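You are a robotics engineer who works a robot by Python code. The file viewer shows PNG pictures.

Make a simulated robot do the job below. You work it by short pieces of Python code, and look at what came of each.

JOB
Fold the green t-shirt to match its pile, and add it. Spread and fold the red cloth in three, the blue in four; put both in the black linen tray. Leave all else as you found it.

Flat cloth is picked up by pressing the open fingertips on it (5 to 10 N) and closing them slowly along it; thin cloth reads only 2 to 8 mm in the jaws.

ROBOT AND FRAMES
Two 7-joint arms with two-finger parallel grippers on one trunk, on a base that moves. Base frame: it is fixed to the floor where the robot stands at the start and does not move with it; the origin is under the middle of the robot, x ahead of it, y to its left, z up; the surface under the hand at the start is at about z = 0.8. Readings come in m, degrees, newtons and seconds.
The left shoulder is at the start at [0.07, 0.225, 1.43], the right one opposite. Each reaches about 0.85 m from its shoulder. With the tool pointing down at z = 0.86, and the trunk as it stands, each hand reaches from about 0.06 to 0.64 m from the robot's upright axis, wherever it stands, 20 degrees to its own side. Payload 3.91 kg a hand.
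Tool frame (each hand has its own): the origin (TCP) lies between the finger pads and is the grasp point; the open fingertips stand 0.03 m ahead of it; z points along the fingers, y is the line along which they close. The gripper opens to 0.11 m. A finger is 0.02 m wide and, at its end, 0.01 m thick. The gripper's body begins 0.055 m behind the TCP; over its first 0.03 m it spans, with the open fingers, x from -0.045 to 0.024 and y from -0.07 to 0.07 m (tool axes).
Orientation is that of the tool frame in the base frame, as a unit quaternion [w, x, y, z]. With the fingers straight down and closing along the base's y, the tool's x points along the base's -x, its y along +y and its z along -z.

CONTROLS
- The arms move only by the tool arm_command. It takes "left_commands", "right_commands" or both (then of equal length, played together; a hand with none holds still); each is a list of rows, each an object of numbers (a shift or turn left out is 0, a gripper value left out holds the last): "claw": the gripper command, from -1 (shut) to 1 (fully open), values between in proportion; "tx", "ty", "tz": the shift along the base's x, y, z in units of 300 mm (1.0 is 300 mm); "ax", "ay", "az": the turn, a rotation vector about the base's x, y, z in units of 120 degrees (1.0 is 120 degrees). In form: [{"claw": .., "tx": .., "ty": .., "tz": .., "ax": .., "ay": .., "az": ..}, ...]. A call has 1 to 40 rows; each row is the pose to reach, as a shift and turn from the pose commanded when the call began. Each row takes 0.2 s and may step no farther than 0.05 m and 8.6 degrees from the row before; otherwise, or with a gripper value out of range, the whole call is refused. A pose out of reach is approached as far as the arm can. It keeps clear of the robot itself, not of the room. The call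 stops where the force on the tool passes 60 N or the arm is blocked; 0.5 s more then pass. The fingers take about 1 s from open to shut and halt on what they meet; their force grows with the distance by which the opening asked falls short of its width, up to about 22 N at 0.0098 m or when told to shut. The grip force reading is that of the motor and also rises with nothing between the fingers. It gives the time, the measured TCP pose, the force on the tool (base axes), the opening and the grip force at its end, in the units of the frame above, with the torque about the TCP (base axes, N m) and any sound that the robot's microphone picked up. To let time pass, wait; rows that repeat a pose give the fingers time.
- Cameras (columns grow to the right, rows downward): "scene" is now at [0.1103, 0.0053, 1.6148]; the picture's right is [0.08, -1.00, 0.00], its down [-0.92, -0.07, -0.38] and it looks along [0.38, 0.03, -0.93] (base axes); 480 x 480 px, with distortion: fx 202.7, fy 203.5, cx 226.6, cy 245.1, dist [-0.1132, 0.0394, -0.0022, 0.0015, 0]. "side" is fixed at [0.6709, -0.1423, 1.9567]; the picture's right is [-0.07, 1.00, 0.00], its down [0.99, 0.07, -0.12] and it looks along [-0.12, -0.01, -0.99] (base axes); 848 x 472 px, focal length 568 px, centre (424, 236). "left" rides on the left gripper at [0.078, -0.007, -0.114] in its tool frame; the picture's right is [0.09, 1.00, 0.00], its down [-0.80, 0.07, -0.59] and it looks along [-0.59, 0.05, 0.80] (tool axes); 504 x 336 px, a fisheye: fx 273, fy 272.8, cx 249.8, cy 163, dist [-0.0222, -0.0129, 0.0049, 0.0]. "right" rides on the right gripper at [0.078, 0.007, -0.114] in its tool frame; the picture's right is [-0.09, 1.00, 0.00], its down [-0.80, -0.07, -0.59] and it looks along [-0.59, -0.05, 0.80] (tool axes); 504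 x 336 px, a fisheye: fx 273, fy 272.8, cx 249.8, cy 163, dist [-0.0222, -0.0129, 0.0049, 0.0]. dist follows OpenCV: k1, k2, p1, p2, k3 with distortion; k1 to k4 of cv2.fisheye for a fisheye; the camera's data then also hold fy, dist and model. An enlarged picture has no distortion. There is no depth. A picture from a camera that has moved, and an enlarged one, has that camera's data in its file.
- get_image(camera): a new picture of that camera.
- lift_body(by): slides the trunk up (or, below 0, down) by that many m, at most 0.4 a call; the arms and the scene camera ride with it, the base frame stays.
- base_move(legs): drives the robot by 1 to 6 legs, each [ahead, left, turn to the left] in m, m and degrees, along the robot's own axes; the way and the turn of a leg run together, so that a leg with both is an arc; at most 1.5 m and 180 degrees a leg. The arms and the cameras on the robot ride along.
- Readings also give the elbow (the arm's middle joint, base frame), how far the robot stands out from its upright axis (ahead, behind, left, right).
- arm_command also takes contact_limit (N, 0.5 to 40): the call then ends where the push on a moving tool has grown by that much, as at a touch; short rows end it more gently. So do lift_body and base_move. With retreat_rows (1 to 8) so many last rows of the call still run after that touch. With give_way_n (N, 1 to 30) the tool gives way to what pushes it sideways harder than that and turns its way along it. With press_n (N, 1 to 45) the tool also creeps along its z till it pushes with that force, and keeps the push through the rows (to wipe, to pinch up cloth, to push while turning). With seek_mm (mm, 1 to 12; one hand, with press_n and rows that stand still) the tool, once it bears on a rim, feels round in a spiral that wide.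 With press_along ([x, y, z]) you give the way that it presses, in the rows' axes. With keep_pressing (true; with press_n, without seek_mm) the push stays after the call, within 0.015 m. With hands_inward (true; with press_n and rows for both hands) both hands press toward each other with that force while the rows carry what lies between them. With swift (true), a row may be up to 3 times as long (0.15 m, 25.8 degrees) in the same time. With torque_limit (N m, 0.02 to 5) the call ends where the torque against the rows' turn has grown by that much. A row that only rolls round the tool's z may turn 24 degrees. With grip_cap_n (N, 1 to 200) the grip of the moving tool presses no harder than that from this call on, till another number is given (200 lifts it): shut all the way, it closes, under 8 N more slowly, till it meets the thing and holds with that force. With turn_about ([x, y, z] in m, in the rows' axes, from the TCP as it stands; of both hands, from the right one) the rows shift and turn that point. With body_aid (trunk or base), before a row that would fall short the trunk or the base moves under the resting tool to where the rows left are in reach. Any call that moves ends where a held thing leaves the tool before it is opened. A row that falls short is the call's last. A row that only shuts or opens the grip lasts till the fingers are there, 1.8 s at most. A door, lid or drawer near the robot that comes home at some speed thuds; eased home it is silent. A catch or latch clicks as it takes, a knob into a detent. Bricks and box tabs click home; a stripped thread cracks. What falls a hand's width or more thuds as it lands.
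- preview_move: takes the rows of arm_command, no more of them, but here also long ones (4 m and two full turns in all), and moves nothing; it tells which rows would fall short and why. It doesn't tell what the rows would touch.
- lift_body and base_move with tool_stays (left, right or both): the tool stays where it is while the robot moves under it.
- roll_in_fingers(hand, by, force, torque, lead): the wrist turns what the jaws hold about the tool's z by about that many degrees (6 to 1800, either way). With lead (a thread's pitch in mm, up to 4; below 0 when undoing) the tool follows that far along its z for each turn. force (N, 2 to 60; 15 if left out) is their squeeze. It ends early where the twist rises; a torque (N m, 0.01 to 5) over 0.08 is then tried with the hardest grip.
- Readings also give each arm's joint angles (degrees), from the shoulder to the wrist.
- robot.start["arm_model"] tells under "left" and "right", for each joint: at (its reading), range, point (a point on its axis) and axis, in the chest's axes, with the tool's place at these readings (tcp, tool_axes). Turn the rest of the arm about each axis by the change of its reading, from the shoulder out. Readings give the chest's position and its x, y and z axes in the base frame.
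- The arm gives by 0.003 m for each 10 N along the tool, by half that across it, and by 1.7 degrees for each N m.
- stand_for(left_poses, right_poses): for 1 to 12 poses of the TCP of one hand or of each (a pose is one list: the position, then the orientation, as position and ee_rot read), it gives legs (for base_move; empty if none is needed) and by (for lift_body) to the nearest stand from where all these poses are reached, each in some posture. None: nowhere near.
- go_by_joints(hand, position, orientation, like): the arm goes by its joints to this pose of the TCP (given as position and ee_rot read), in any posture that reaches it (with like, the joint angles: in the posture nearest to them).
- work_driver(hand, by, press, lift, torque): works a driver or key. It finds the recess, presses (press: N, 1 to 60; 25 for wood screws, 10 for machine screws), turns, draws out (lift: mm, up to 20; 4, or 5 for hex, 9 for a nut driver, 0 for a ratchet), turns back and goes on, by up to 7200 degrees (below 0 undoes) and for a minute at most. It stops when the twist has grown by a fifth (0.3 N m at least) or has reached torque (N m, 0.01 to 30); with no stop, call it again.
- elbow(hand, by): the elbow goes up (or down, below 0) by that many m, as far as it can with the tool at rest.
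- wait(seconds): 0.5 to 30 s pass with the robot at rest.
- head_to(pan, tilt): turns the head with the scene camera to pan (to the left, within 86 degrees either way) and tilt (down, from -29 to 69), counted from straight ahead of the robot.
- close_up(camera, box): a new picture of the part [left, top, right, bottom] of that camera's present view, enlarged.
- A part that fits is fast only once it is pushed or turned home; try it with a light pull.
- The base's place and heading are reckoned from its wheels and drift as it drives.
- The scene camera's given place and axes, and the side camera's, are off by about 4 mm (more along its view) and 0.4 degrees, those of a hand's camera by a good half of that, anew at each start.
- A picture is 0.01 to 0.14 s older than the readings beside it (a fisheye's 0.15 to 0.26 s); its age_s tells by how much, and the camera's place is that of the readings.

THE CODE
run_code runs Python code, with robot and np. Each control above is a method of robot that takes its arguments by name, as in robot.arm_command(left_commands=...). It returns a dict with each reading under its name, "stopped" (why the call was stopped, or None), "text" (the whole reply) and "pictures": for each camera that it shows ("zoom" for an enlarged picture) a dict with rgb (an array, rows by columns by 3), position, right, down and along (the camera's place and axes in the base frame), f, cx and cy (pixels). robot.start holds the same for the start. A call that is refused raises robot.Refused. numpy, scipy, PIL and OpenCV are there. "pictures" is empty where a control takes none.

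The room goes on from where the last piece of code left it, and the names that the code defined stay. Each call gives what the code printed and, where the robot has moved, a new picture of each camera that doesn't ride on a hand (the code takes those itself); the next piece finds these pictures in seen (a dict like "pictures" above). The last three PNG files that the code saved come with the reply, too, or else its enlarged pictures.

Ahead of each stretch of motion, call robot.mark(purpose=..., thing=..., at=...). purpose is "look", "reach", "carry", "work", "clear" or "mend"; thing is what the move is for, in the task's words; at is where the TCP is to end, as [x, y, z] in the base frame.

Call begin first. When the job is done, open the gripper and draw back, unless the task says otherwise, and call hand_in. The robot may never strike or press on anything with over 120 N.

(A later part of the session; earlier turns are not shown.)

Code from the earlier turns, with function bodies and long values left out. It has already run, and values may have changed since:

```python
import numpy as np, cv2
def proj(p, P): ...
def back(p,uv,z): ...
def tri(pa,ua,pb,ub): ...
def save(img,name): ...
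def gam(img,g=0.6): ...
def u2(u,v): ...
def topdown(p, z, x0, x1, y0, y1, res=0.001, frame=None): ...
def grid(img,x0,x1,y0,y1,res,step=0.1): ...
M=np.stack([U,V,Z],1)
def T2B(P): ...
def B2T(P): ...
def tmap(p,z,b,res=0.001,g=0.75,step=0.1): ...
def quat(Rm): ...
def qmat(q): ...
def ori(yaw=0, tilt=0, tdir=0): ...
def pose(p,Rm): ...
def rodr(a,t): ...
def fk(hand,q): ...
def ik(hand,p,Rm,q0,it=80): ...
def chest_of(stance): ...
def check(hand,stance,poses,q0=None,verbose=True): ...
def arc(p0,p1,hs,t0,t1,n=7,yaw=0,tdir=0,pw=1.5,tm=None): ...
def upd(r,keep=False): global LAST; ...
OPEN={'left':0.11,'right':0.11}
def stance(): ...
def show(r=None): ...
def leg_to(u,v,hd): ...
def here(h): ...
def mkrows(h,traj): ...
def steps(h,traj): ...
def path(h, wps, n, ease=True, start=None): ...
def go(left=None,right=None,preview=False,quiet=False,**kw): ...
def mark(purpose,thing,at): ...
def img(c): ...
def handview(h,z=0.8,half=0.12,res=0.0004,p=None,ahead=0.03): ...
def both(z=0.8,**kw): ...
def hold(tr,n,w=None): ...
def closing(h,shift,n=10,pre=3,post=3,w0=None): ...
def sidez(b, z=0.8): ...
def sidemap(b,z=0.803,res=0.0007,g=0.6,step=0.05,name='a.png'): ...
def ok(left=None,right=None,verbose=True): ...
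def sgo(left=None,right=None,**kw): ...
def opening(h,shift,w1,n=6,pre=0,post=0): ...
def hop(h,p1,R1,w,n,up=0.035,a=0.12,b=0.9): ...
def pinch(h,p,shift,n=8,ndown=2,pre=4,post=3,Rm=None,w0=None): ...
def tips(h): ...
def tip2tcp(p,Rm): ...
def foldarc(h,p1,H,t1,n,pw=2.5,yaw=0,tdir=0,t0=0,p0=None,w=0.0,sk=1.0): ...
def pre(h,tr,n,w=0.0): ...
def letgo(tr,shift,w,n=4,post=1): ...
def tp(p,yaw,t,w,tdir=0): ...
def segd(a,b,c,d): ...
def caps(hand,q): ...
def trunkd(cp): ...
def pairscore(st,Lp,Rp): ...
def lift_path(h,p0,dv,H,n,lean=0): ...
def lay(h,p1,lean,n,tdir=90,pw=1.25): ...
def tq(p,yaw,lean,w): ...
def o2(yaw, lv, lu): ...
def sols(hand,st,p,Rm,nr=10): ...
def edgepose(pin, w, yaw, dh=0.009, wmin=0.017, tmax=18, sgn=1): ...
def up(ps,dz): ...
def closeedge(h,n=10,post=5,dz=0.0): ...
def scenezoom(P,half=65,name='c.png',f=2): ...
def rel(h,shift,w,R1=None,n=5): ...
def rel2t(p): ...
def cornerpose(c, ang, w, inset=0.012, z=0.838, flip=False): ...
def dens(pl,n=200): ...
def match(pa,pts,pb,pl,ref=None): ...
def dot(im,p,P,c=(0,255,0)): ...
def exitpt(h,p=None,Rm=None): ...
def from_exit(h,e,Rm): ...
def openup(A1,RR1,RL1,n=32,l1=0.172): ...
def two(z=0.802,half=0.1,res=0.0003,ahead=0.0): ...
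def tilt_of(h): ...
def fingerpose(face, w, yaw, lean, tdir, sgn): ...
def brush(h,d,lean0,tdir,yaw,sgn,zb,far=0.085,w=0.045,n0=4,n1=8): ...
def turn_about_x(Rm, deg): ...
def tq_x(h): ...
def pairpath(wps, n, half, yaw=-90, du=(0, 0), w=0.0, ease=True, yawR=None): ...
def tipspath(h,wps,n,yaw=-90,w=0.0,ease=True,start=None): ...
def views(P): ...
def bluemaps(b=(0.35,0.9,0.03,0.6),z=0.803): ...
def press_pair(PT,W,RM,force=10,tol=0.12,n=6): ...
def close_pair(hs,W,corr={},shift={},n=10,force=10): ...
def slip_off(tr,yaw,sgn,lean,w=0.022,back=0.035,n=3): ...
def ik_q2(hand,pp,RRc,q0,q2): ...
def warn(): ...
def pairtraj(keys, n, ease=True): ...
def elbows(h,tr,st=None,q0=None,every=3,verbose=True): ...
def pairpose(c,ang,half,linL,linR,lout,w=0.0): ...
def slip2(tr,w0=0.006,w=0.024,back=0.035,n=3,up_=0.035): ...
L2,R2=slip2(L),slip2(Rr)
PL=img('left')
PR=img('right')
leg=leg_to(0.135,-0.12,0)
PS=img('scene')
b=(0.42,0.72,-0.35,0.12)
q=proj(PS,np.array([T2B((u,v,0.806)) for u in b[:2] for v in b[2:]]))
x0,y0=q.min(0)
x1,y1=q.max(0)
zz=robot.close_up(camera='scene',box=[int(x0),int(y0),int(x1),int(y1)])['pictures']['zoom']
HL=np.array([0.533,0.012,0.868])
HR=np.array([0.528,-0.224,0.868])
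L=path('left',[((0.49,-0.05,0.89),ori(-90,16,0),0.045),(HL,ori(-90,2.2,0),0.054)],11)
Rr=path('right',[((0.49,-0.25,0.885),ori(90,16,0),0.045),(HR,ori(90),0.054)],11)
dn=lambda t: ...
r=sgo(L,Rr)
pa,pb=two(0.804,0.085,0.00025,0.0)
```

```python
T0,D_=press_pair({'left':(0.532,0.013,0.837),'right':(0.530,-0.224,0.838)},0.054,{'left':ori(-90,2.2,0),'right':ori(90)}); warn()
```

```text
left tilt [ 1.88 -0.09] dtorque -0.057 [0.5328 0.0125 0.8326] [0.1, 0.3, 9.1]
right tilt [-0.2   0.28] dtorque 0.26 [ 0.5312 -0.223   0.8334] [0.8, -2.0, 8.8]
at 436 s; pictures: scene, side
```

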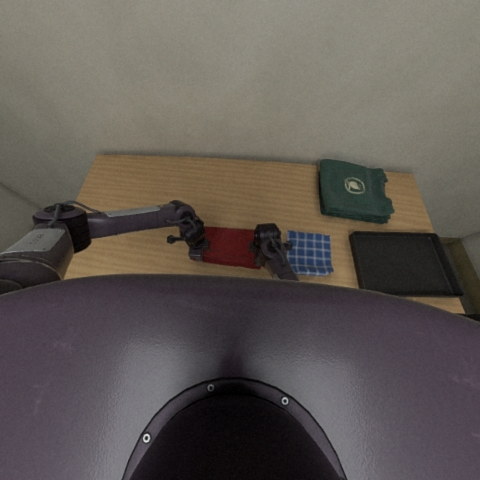

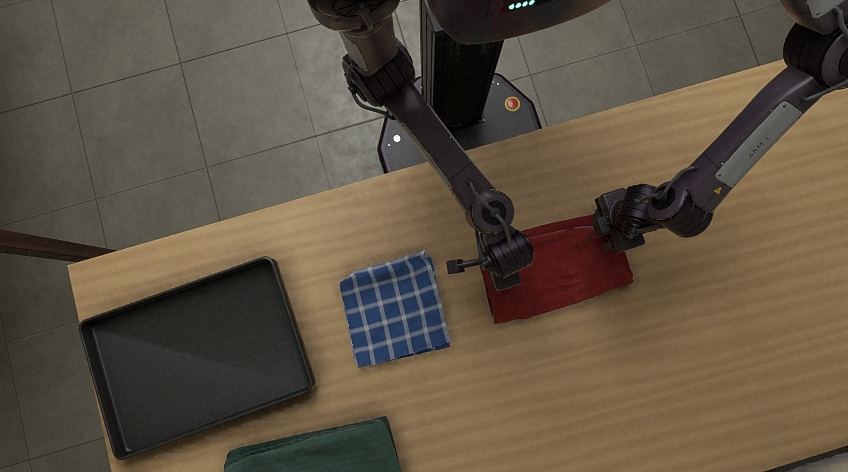

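```python
W=0.054; n=10
p0,Rm=here('left'); Rt=M.T@Rm; far=p0+0.03*Rt[:,2]+Rt[:,1]*W/2; th0=np.degrees(np.arcsin(Rt[2,1])); dh=np.sin(np.radians(th0))*(W+0.01)
L=[(p0,Rm,W)]
for i in range(1,n+1):
    w=W*(1-i/n); we=max(w,0.012); th=np.degrees(np.arcsin(dh/(we+0.01))); R1=turn_about_x(Rm,th-th0); Rt1=M.T@R1
    L.append((far-Rt1[:,1]*max(w,0.007)/2-0.03*Rt1[:,2],R1,w))
L+=[L[-1]]*3
p0,Rm=here('right'); R1=turn_about_x(Rm,0.4)
Rr=[(p0,R1,W)]+[(p0+np.array([0.02,0,0])*i/n,R1,W*(1-i/n)) for i in range(1,n+1)]; Rr+=[Rr[-1]]*3
mark('reach','red cloth',Rr[-1][0])
r=sgo(L,Rr,press_n=10); warn()
a=robot.close_up(camera='left',box=[170,40,370,200])['pictures']['zoom']; b=robot.close_up(camera='right',box=[150,40,350,200])['pictures']['zoom']
save(gam(a['rgb'],0.6),'a.png'); save(gam(b['rgb'],0.6),'b.png')
sidemap((0.42,0.72,-0.35,0.12),z=0.806,res=0.0005,step=0.02,name='c.png')
```

```text
left off the last row by 0.0016
   right off the last row by 0.0015
t 439.1 stopped: None stance [ 0.132 -0.128 -0.131  1.415]
  left [0.553  0.012  0.8327] z [ 0.1 -0.  -1. ] y [ 1.   -0.01  0.1 ] open 0.0084 gf 4.3 F [-1.8 -0.5 10.1] q [ 50  31 -95  78 -50 -31  37] el [0.41 0.24 1.24]
  right [ 0.5497 -0.223   0.8335] z [-0.01 -0.   -1.  ] y [-1.    0.    0.01] open 0.0115 gf 21.8 F [-2.7 -1.2 10.3] q [ -1  -2 -20  78  11 -78 -81] el [ 0.22 -0.33  1.12]
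left joints allow a turn about the tool's z of: [240.0, -280.0]
right joints allow a turn about the tool's z of: [50.0, -250.0]
stops so far: 1
at 439 s; pictures: scene, side, a.png, b.png, c.png
```

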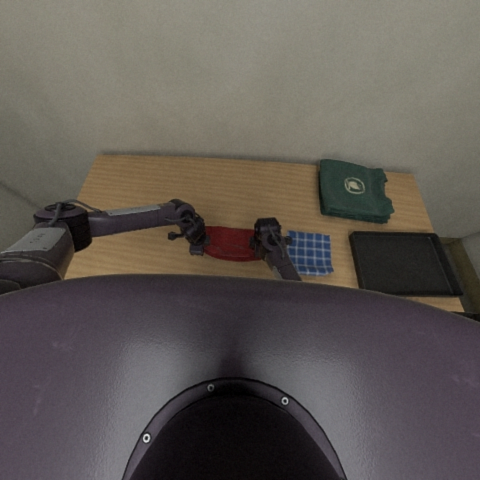

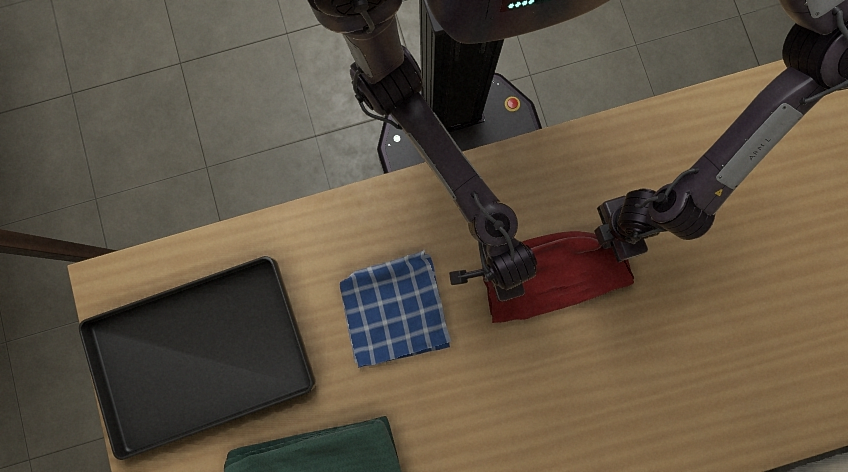

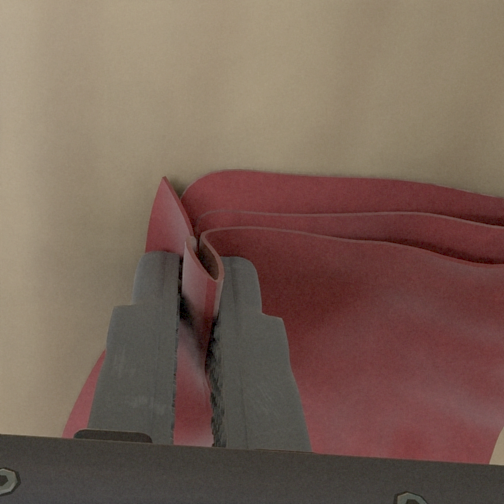

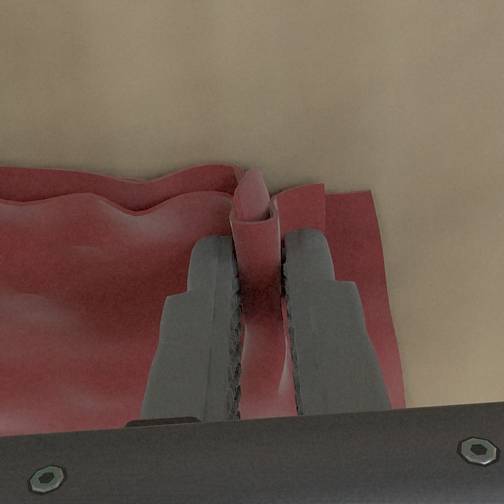

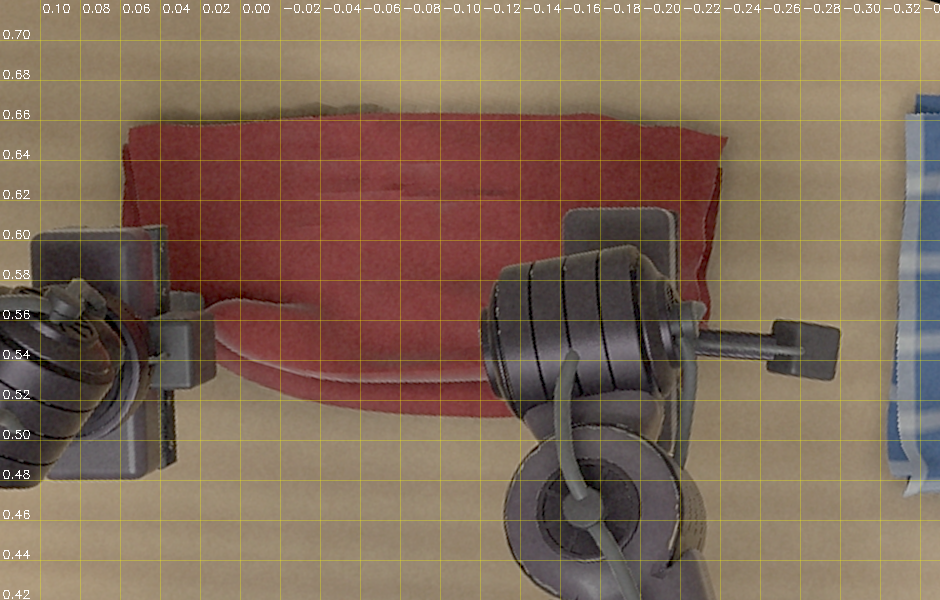

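```python
a,b=tips('left'),tips('right'); m=(a+b)/2; half=np.linalg.norm((a-b)[:2])/2; ang=np.degrees(np.arctan2(*(a-b)[[1,0]])); print(m,half,ang)
K=[(*m,ang,half,0,0,2),(0.565,m[1],0.86,ang,half+0.002,0,0,3),(0.60,m[1]-0.02,0.935,90,half+0.003,0,0,6),(0.65,-0.21,0.985,90,half+0.003,0,0,10)]
L,Rr=pairtraj(K,13); g=ok(L,Rr); w=elbows('right',Rr,verbose=False)[0]; w2=elbows('left',L,verbose=False)[0]; print(g,w,w2)
if g and min(w,w2)>0.07:
    mark('carry','red cloth',Rr[-1][0])
    r=sgo(L,Rr); warn()
    PL=img('left');PR=img('right'); save(cv2.resize(np.vstack([gam(PL['rgb'],0.7)[:230,100:400],gam(PR['rgb'],0.7)[:230,100:400]]),None,fx=2,fy=2),'b.png')
    r=robot.close_up(camera='scene',box=[195,165,335,275]); save(cv2.resize(gam(r['pictures']['zoom']['rgb'],0.55),None,fx=1.5,fy=1.5),'a.png')
```

```text
[ 0.5527 -0.1055  0.8032] 0.11753600743783567 88.44344549952015
True 0.08359669181680421 0.13952912691329214
   left off the last row by 0.0042
   right off the last row by 0.0033
t 442.8 stopped: None stance [ 0.132 -0.128 -0.131  1.415]
  left [ 0.6458 -0.0897  1.0105] z [ 0.18  0.01 -0.98] y [0.98 0.01 0.18] open 0.0042 gf 21.8 F [ 1.7 -1.5 -0.7] q [ 72  18 -91  80 -75 -25  60] el [0.48 0.17 1.32]
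  right [ 0.6456 -0.3314  1.0115] z [ 0.17  0.   -0.99] y [-0.99 -0.   -0.17] open 0.0112 gf 21.9 F [ 0.  -1.1 -2. ] q [  6   1  -5 100   6 -96 -91] el [ 0.26 -0.35  1.12]
left joints allow a turn about the tool's z of: [260.0, -120.0]
right joints allow a turn about the tool's z of: [80.0, -130.0]
stops so far: 1
at 443 s; pictures: scene, side, b.png, a.png
```

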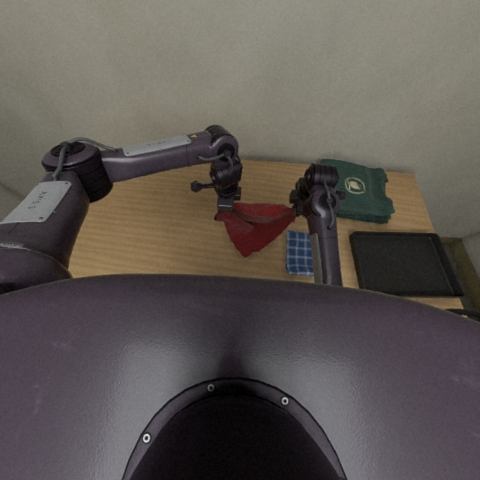

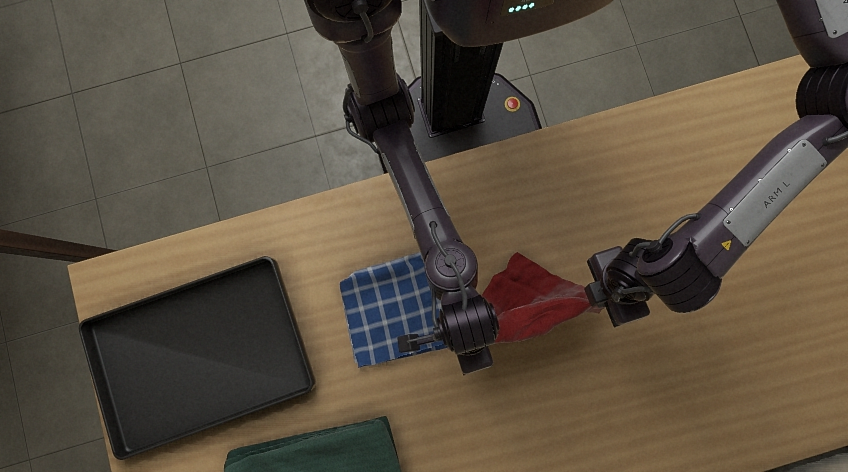

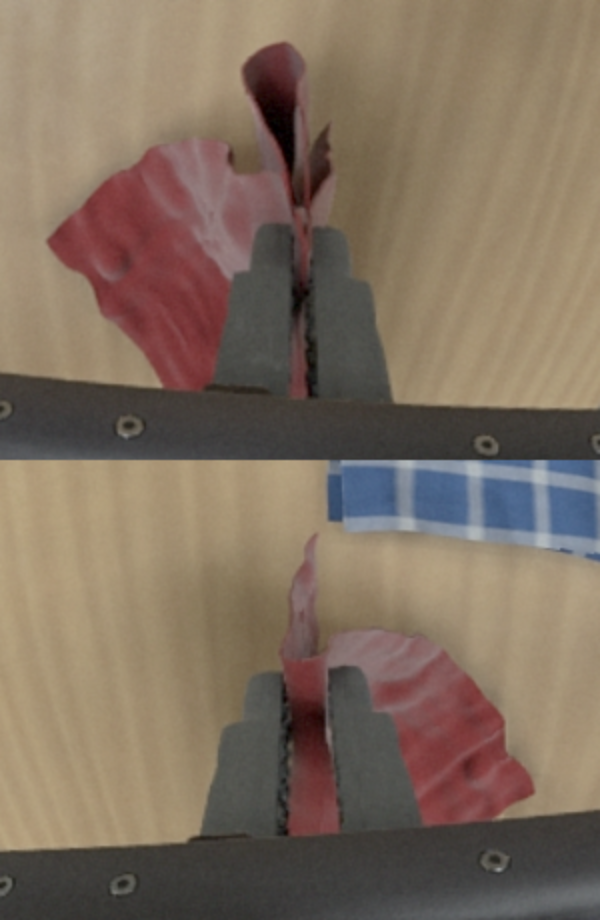

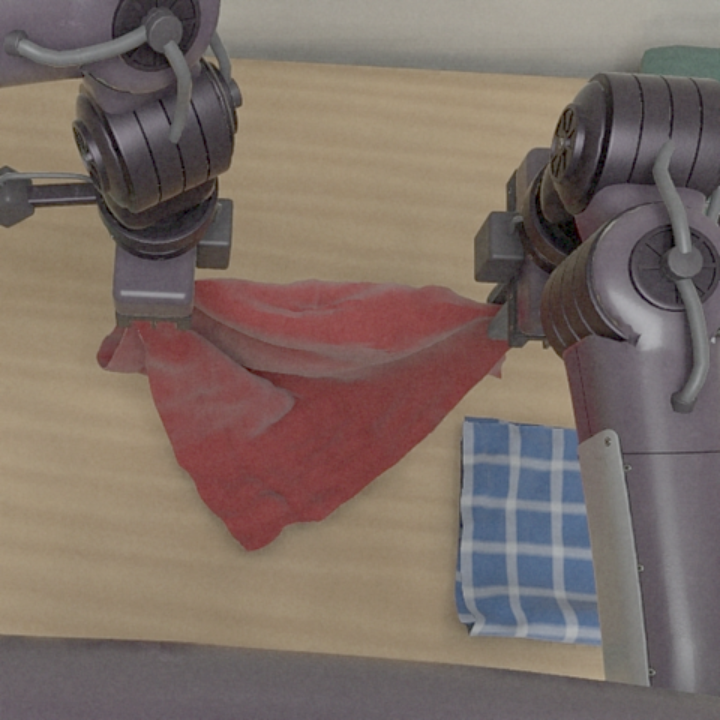

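```python
L=tipspath('left',[(0.655,-0.03,0.925,8),(0.61,0.0,0.865,7),(0.565,0.012,0.828,5),(0.558,0.012,0.815,4)],14)
Rr=tipspath('right',[(0.655,-0.27,0.93,8),(0.61,-0.24,0.875,7),(0.565,-0.227,0.845,5),(0.558,-0.226,0.835,4)],14,yaw=90)
print(elbows('right',Rr,verbose=False)[0])
mark('mend','red cloth',L[-1][0])
r=sgo(L,Rr); warn()
a=robot.close_up(camera='left',box=[130,30,410,220])['pictures']['zoom']; b=robot.close_up(camera='right',box=[110,30,390,220])['pictures']['zoom']
save(gam(a['rgb'],0.6),'a.png'); save(gam(b['rgb'],0.6),'b.png')
sidemap((0.38,0.75,-0.35,0.12),z=0.806,res=0.0005,step=0.05,name='c.png')
```

```text
0.08712836377376257
t 447.1 stopped: None stance [ 0.132 -0.128 -0.131  1.416]
  left [0.5555 0.0134 0.8452] z [ 0.08 -0.01 -1.  ] y [ 1.   -0.    0.08] open 0.0042 gf 21.8 F [1.6 0.1 0.5] q [  55   32 -101   81  -51  -27   43] el [0.42 0.24 1.26]
  right [ 0.5551 -0.2255  0.8655] z [ 0.07 -0.   -1.  ] y [-1.   -0.   -0.07] open 0.0112 gf 21.8 F [ 0.4 -1.3  1.1] q [ -3   1 -23  87  15 -80 -82] el [ 0.21 -0.35  1.12]
left joints allow a turn about the tool's z of: [240.0, -280.0]
right joints allow a turn about the tool's z of: [60.0, -250.0]
stops so far: 1
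at 447 s; pictures: scene, side, a.png, b.png, c.png
```

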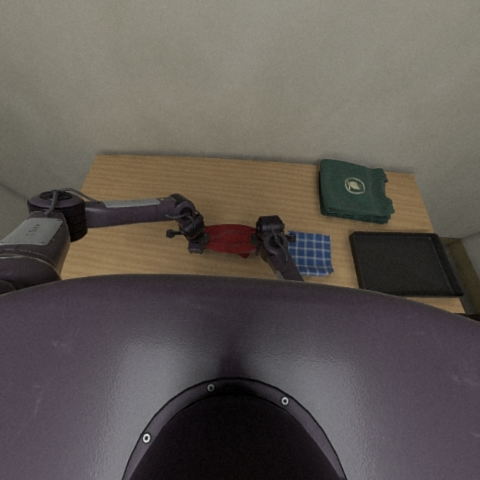

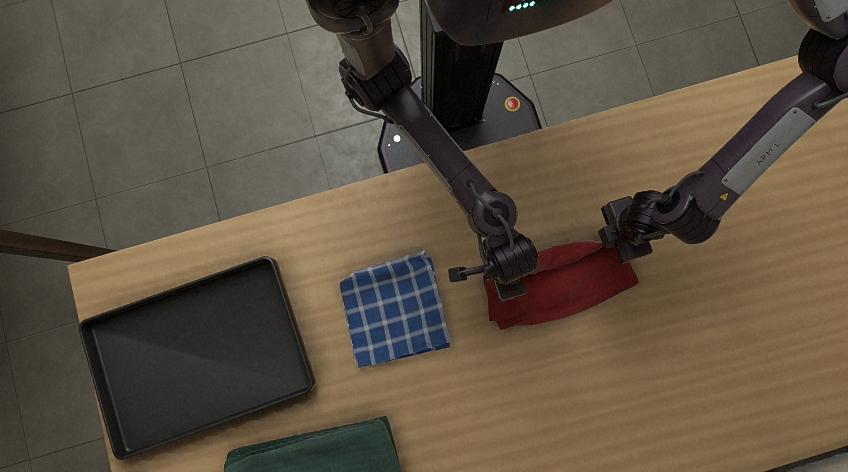

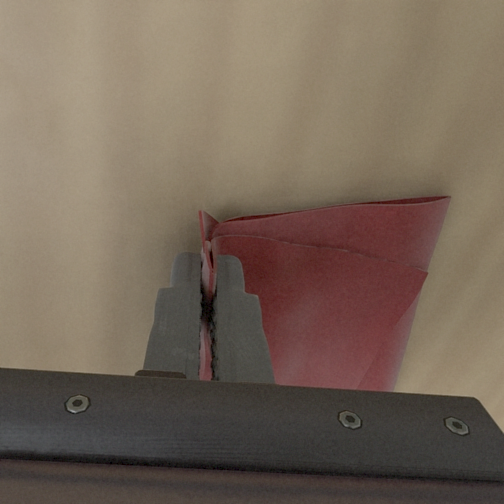

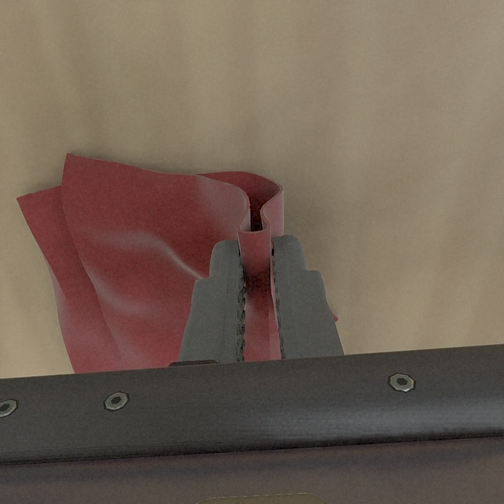

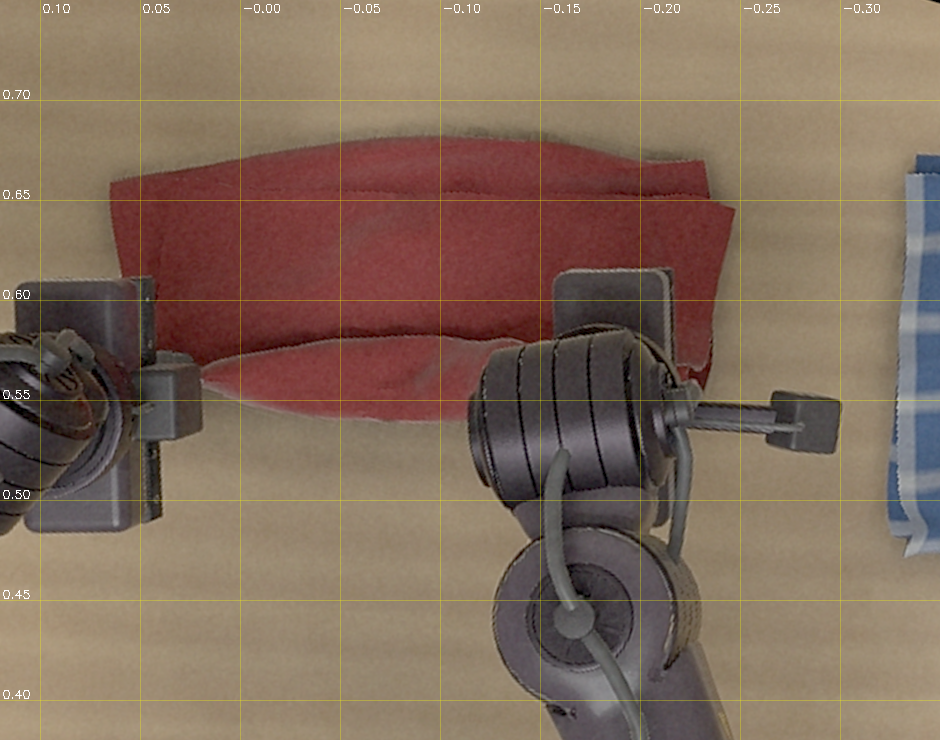

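```python
print(stance())
print(here('left'),here('right'))
```

```text
(np.float64(0.1317445869658478), np.float64(-0.12785438516217643), np.float64(-0.1314409112418069), 1.4156)
(array([0.5559, 0.012 , 0.8449]), array([[-0.3442,  0.9366,  0.0655],
       [ 0.9389,  0.3433,  0.024 ],
       [-0.    ,  0.0698, -0.9976]])) (array([ 0.5559, -0.226 ,  0.8649]), array([[ 0.3442, -0.9366,  0.0655],
       [-0.9389, -0.3433,  0.024 ],
       [-0.    , -0.0698, -0.9976]]))
at 447 s; pictures: none, as the robot has not moved
```

```python
sidemap((0.35,0.8,-0.4,0.2),name='a.png')
pl=img('left'); pr=img('right')
from PIL import Image
a=np.concatenate([gam(pl['rgb']),gam(pr['rgb'])],axis=1)
Image.fromarray(a).resize((a.shape[1]*3//2,a.shape[0]*3//2),Image.LANCZOS).save('b.png')
ps=img('scene'); Image.fromarray(gam(ps['rgb'],0.8)).resize((960,960),Image.LANCZOS).save('c.png')
```

```text
at 447 s; pictures: a.png, b.png, c.png
```

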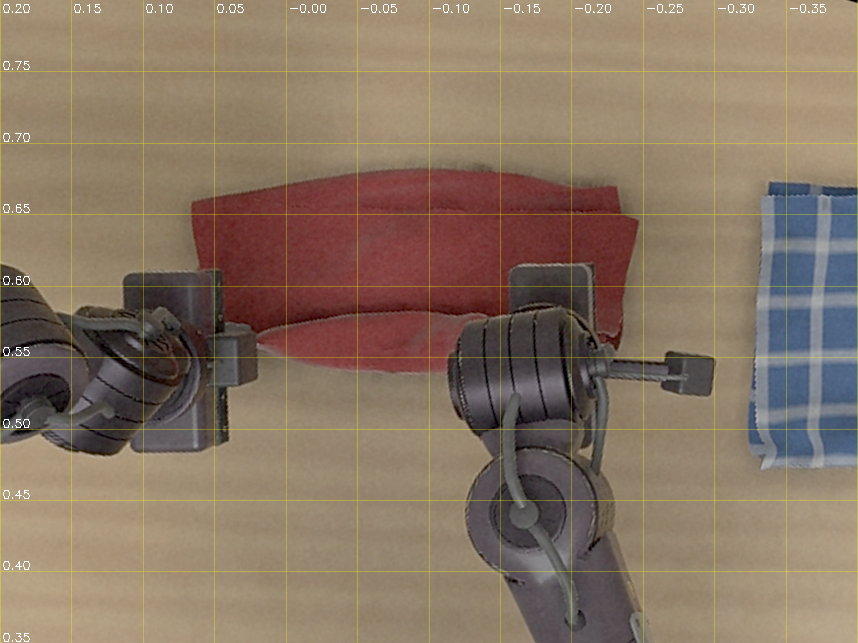

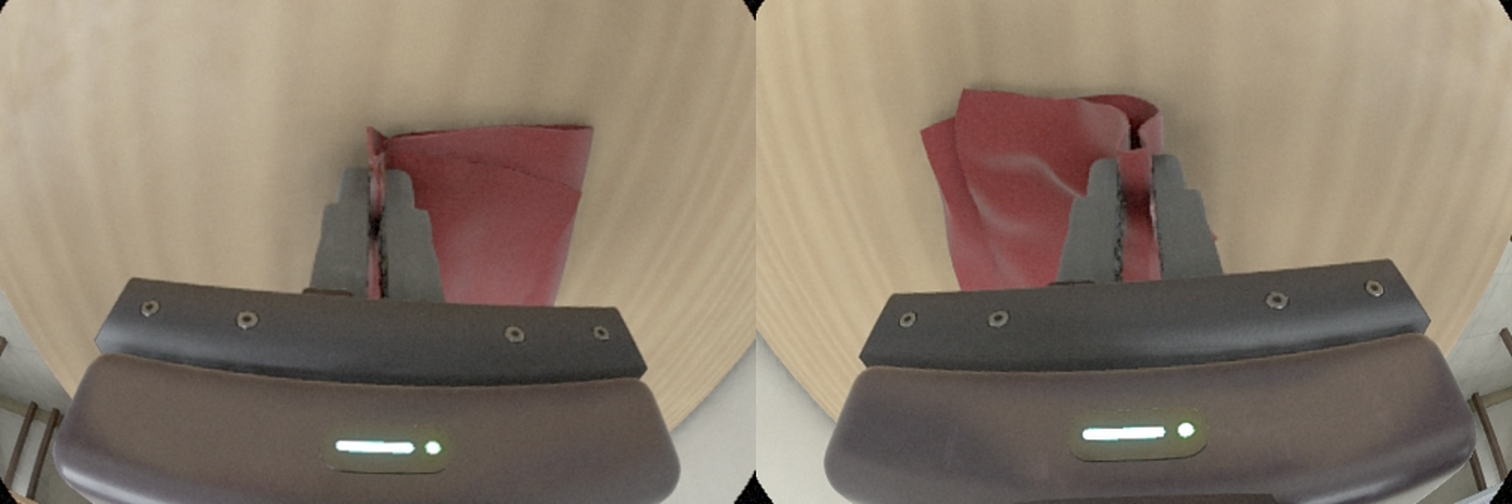

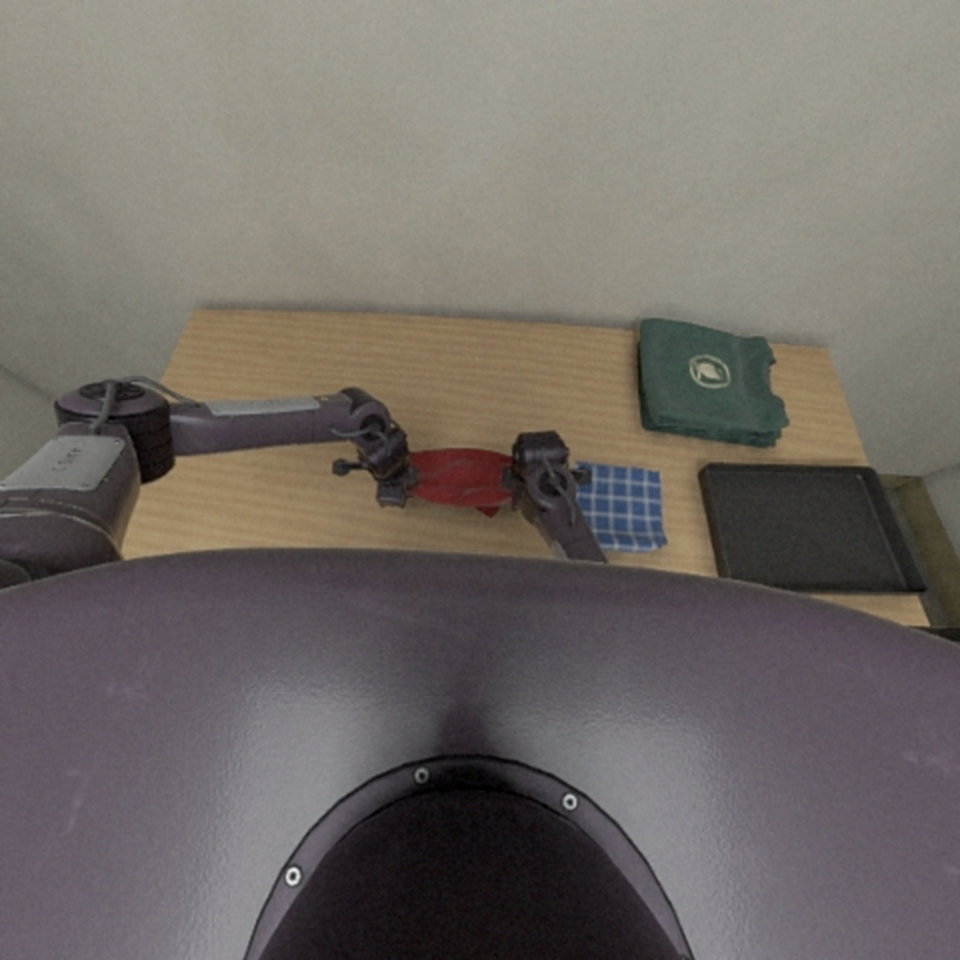

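```python
z=robot.close_up(camera='scene',box=[185,205,285,275])['pictures']['zoom']; save(gam(z['rgb'],0.7),'a.png')
z=robot.close_up(camera='left',box=[190,60,410,210])['pictures']['zoom']; save(gam(z['rgb'],0.6),'b.png')
z=robot.close_up(camera='right',box=[100,40,340,210])['pictures']['zoom']; save(gam(z['rgb'],0.6),'c.png')
```

```text
at 447 s; pictures: a.png, b.png, c.png
```

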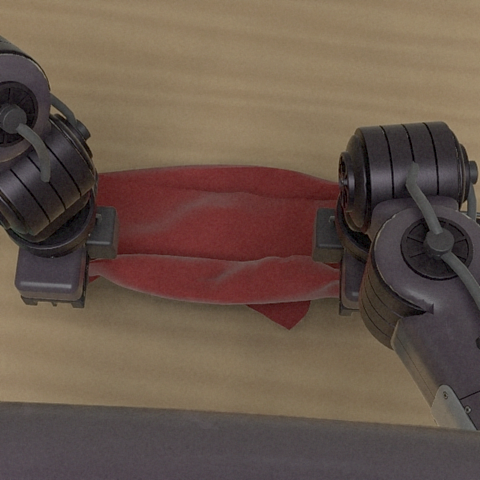

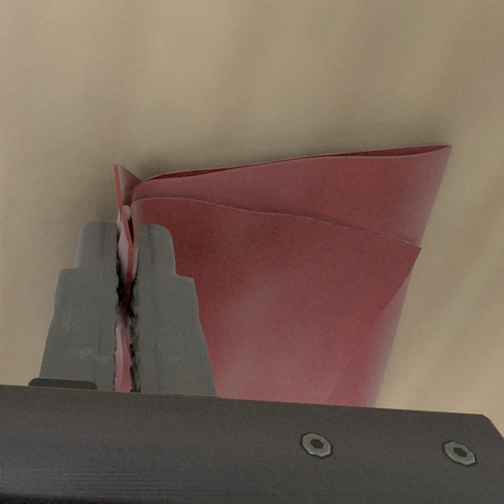

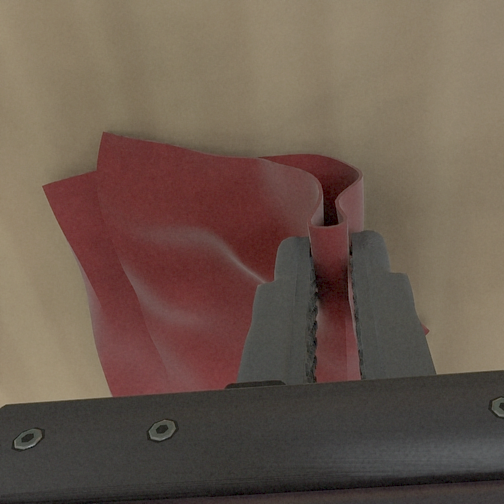

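```python
p0,Rm=here('left'); print(p0,tips('left'),OPEN)
mark('mend','red cloth: free the bottom layer from the left jaws',(0.530,0.012,0.836))
pd=p0+np.array([0,0,-0.008])
tr=[(p0+np.array([0,0,-0.005]),Rm,0.0),(pd,Rm,0.0)]+[(pd,Rm,0.0)]*3
y=(M.T@Rm)[:,1]; y=y*np.sign(y[0]); yh=np.array([1.,0,0])
W=0.055;n=8
for i in range(1,n+1):
    w=0.004+(W-0.004)*i/n; tr.append((pd-yh*(w-0.004)/2,Rm,w))
tr+= [tr[-1]]*2
r=sgo(tr,None,press_n=6); warn()
z=robot.close_up(camera='left',box=[140,50,420,220])['pictures']['zoom']; save(gam(z['rgb'],0.6),'b.png')
z=robot.close_up(camera='scene',box=[175,200,285,280])['pictures']['zoom']; save(gam(z['rgb'],0.7),'a.png')
```

```text
[0.5559 0.012  0.8449] [0.558 0.012 0.815] {'left': 0.0, 'right': 0.0}
   left off the last row by 0.0025
t 450.6 stopped: None stance [ 0.132 -0.128 -0.131  1.416]
  left [0.5306 0.0133 0.8348] z [ 0.07 -0.01 -1.  ] y [ 1.   -0.01  0.07] open 0.0556 gf 0.0 F [2.  0.1 0.2] q [  53   33 -102   83  -50  -29   43] el [0.42 0.24 1.25]
  right [ 0.5552 -0.2257  0.8657] z [ 0.07 -0.   -1.  ] y [-1.   -0.   -0.07] open 0.0112 gf 22.2 F [ 0.7 -1.8  0.8] q [ -3   1 -23  87  15 -80 -82] el [ 0.21 -0.35  1.12]
left joints allow a turn about the tool's z of: [240.0, -280.0]
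stops so far: 1
at 451 s; pictures: scene, side, b.png, a.png
```

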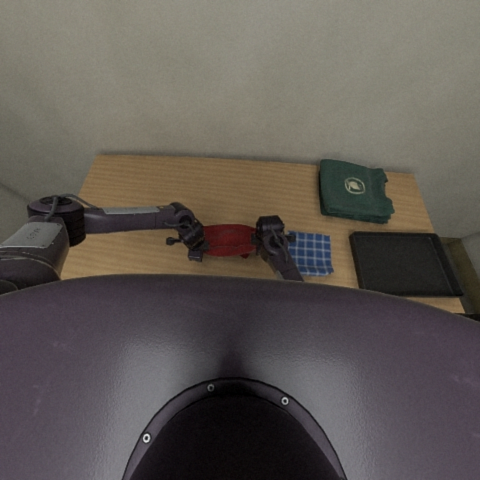

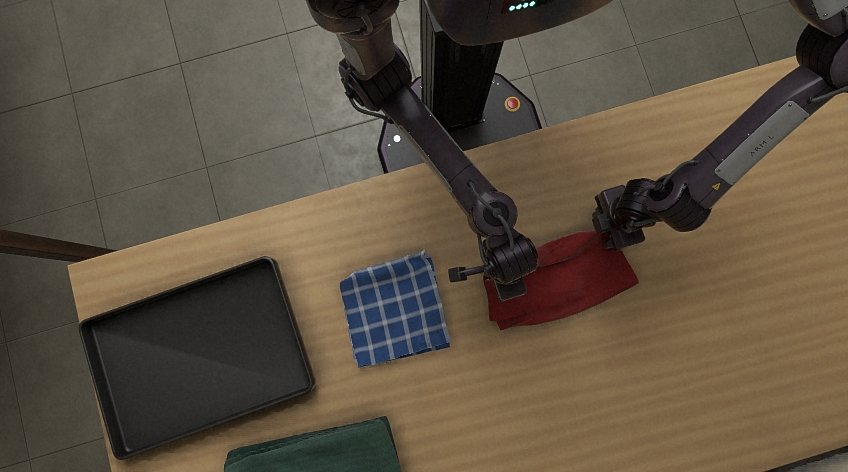

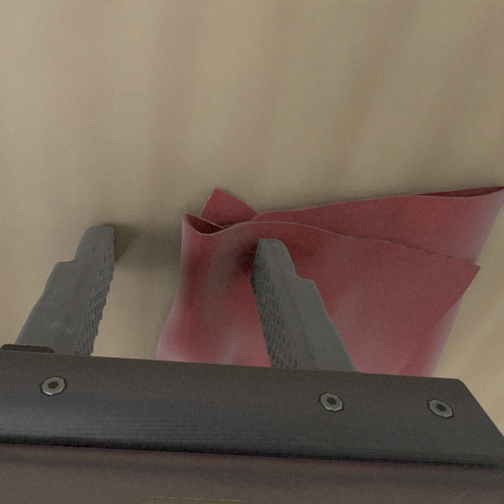

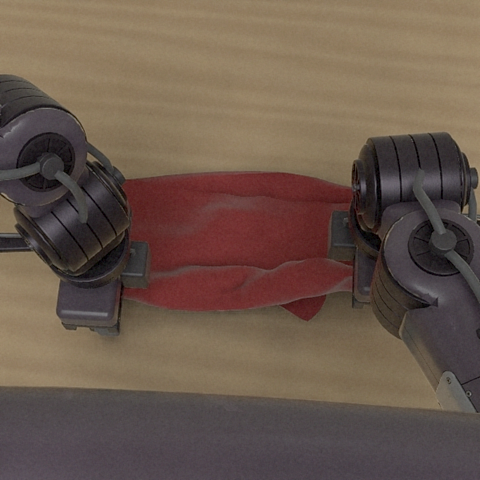

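```python
b=(0.47,0.70,-0.28,0.10)
ps=sidez(b,0.802); A=tmap(ps,0.802,b,0.0004,0.6,0.02)
pz=robot.close_up(camera='scene',box=[180,205,280,275])['pictures']['zoom']; B=tmap(pz,0.802,b,0.0004,0.6,0.02)
save(np.concatenate([A,B],0),'a.png')
im,pl=handview('left',0.802,0.07,0.0002,ahead=0.02); save(im,'b.png')
```

```text
at 451 s; pictures: a.png, b.png
```

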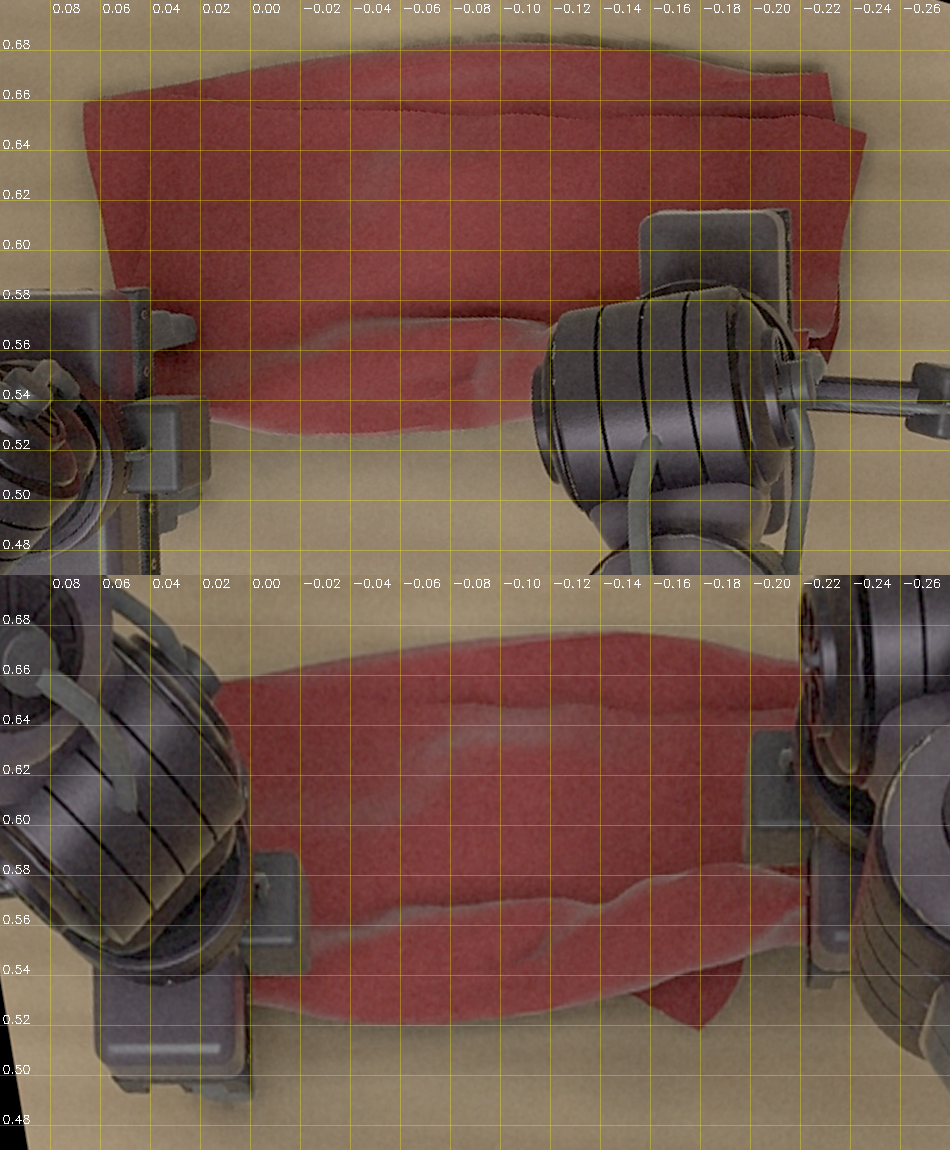

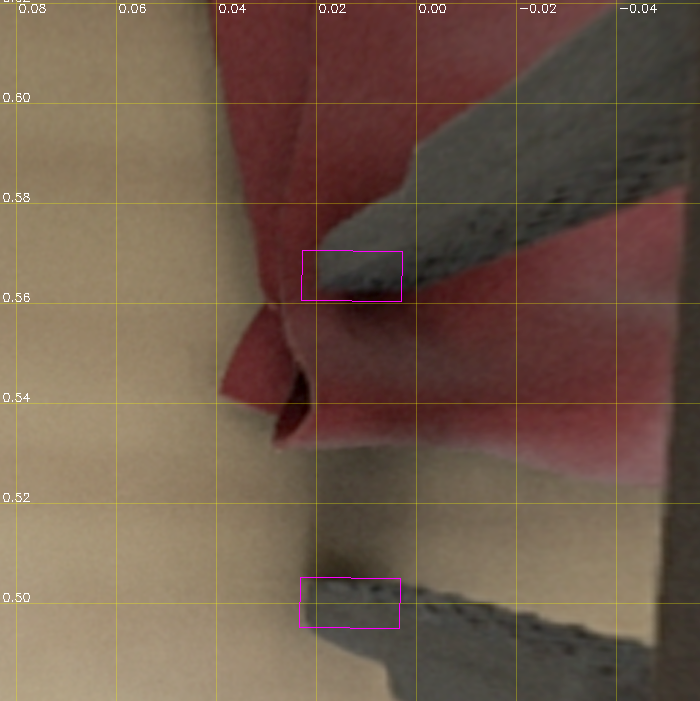

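```python
mark('mend','red cloth: regrip only the top fold with the left hand',(0.559,0.013,0.835))
face=np.array([0.5608,0.013,0.8052]); ln=-2.0
a=fingerpose(face+[0,0,0.001],0.046,-90,1.0,0,-1); b_=fingerpose(face,0.040,-90,ln,0,-1)
tr=[a,b_,b_,b_]
n=7
for i in range(1,n+1):
    w=0.040*(1-i/n); p,Rm,_=fingerpose(face,max(w,0.004),-90,ln,0,-1); tr.append((p,Rm,w))
tr+=[tr[-1]]*3
print(tr[0][0],tr[-1][0],here('left')[0])
r=sgo(tr,None,press_n=5); warn()
z=robot.close_up(camera='left',box=[170,60,390,210])['pictures']['zoom']; save(gam(z['rgb'],0.6),'b.png')
z=robot.close_up(camera='scene',box=[175,200,285,280])['pictures']['zoom']; save(gam(z['rgb'],0.7),'a.png')
```

```text
[0.5373 0.013  0.8358] [0.5598 0.013  0.8353] [0.5306 0.0133 0.8348]
   left off the last row by 0.0008
t 453.9 stopped: None stance [ 0.132 -0.128 -0.131  1.416]
  left [0.5594 0.0123 0.8351] z [-0.03  0.   -1.  ] y [ 1.    0.   -0.03] open 0.0042 gf 21.1 F [0.  0.6 4.9] q [ 55  27 -99  72 -57 -20  42] el [0.43 0.22 1.25]
  right [ 0.5552 -0.2257  0.8659] z [ 0.07 -0.   -1.  ] y [-1.   -0.   -0.07] open 0.0112 gf 21.7 F [ 1.3 -1.5 -1.2] q [ -3   1 -23  87  15 -80 -82] el [ 0.21 -0.35  1.12]
left joints allow a turn about the tool's z of: [240.0, -280.0]
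stops so far: 1
at 454 s; pictures: scene, side, b.png, a.png
```

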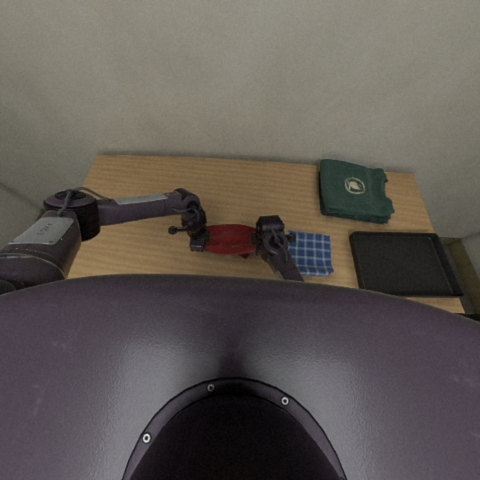

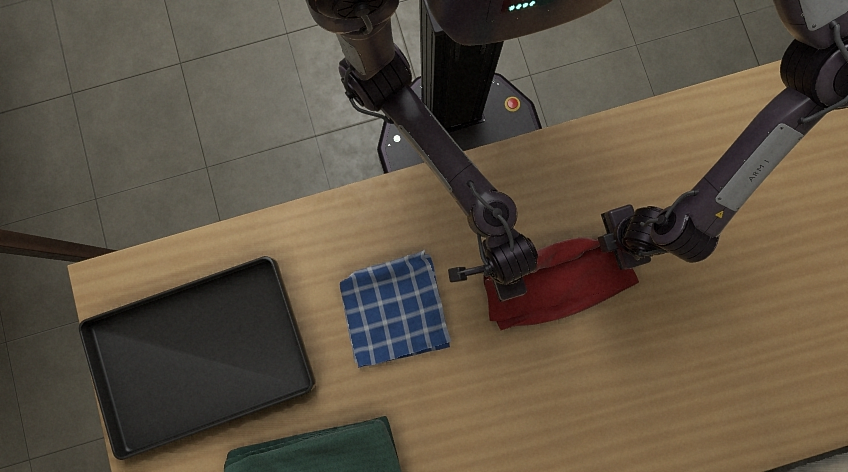

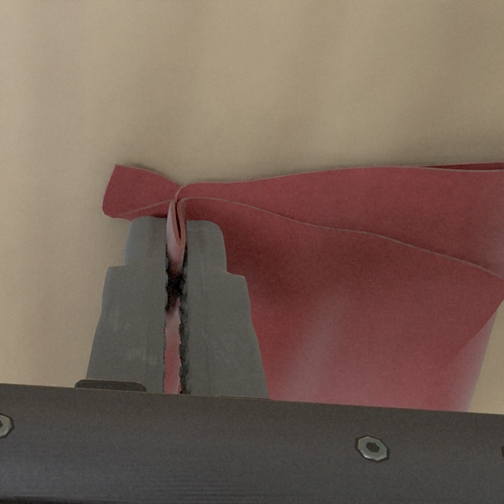

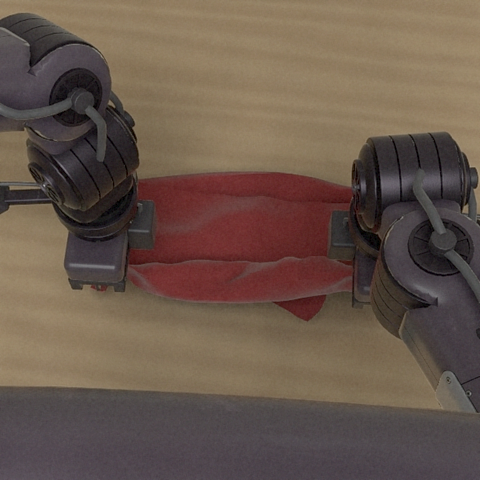

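```python
vL,vR=0.0135,-0.2285
mark('mend','red cloth: lift it by the top fold so the lower two thirds hang straight',(0.50,-0.107,1.215))
L=tipspath('left',[(0.5585,0.0123,0.836,2),(0.553,vL,0.93,9)],8,yaw=-90)
Rr=tipspath('right',[(0.557,-0.226,0.850,5),(0.553,vR,0.93,9)],8,yaw=90)
L2=tipspath('left',[(0.535,vL,1.06,19),(0.505,vL,1.19,30)],12,yaw=-90,start=L[-1])
R2=tipspath('right',[(0.535,vR,1.06,19),(0.505,vR,1.19,30)],12,yaw=90,start=Rr[-1])
print(ok(L+L2,Rr+R2)); elbows('left',L+L2); elbows('right',Rr+R2)
```

```text
left hand would fall short: row 18, 19, 20 (row 18: joint 4, 5 at its end (1 is at the shoulder); short by 0.006 m and 0.0 degrees; the last pose is in reach with the trunk moved by -0.15 m; with body_aid the robot looks for a place from which the rows are in reach)
right hand would fall short: row 20 (row 20: joint 4, 5 at its end (1 is at the shoulder); short by 0.008 m and 1.0 degrees; the last pose is in reach with the trunk moved by -0.1 m; with body_aid the robot looks for a place from which the rows are in reach)
False
left 2 [ 58.  32. -98.  83. -58. -25.  45.] [ 0.29   0.368 -0.142] 0.163 0.0
left 5 [ 62.  38. -96.  96. -63. -30.  52.] [ 0.284  0.395 -0.119] 0.175 0.0
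left 8 [ 64.  42. -94. 105. -67. -32.  58.] [ 0.281  0.408 -0.104] 0.18 0.0
left 11 [ 69.  45. -92. 117. -76. -34.  68.] [ 0.278  0.422 -0.081] 0.186 0.0
left 14 [ 88.  46. -99. 132. -81. -29.  85.] [ 0.29   0.426 -0.01 ] 0.189 0.0
left 17 [ 110.   42. -107.  141.  -81.  -19.   98.] [0.291 0.411 0.075] 0.182 0.011
left 19 [ 117.   39. -107.  141.  -81.  -12.  101.] [0.287 0.399 0.108] 0.177 0.028
right 2 [ -3.   2. -25.  92.  16. -83. -81.] [ 0.07  -0.228 -0.301] 0.097 0.0
right 5 [ -4.   6. -27. 101.  18. -88. -80.] [ 0.066 -0.245 -0.3  ] 0.105 0.0
right 8 [ -4.   8. -30. 107.  19. -91. -79.] [ 0.065 -0.26  -0.299] 0.111 0.0
right 11 [ -2.  15. -34. 119.  20. -97. -73.] [ 0.072 -0.294 -0.293] 0.126 0.0
right 14 [   3.   23.  -40.  133.   20. -104.  -65.] [ 0.097 -0.332 -0.28 ] 0.143 0.0
right 17 [  17.   32.  -52.  141.   30. -112.  -61.] [ 0.158 -0.371 -0.247] 0.161 0.008
right 19 [  13.   25.  -43.  141.   14. -112.  -55.] [ 0.144 -0.338 -0.268] 0.146 0.032
at 454 s; pictures: scene, side
```

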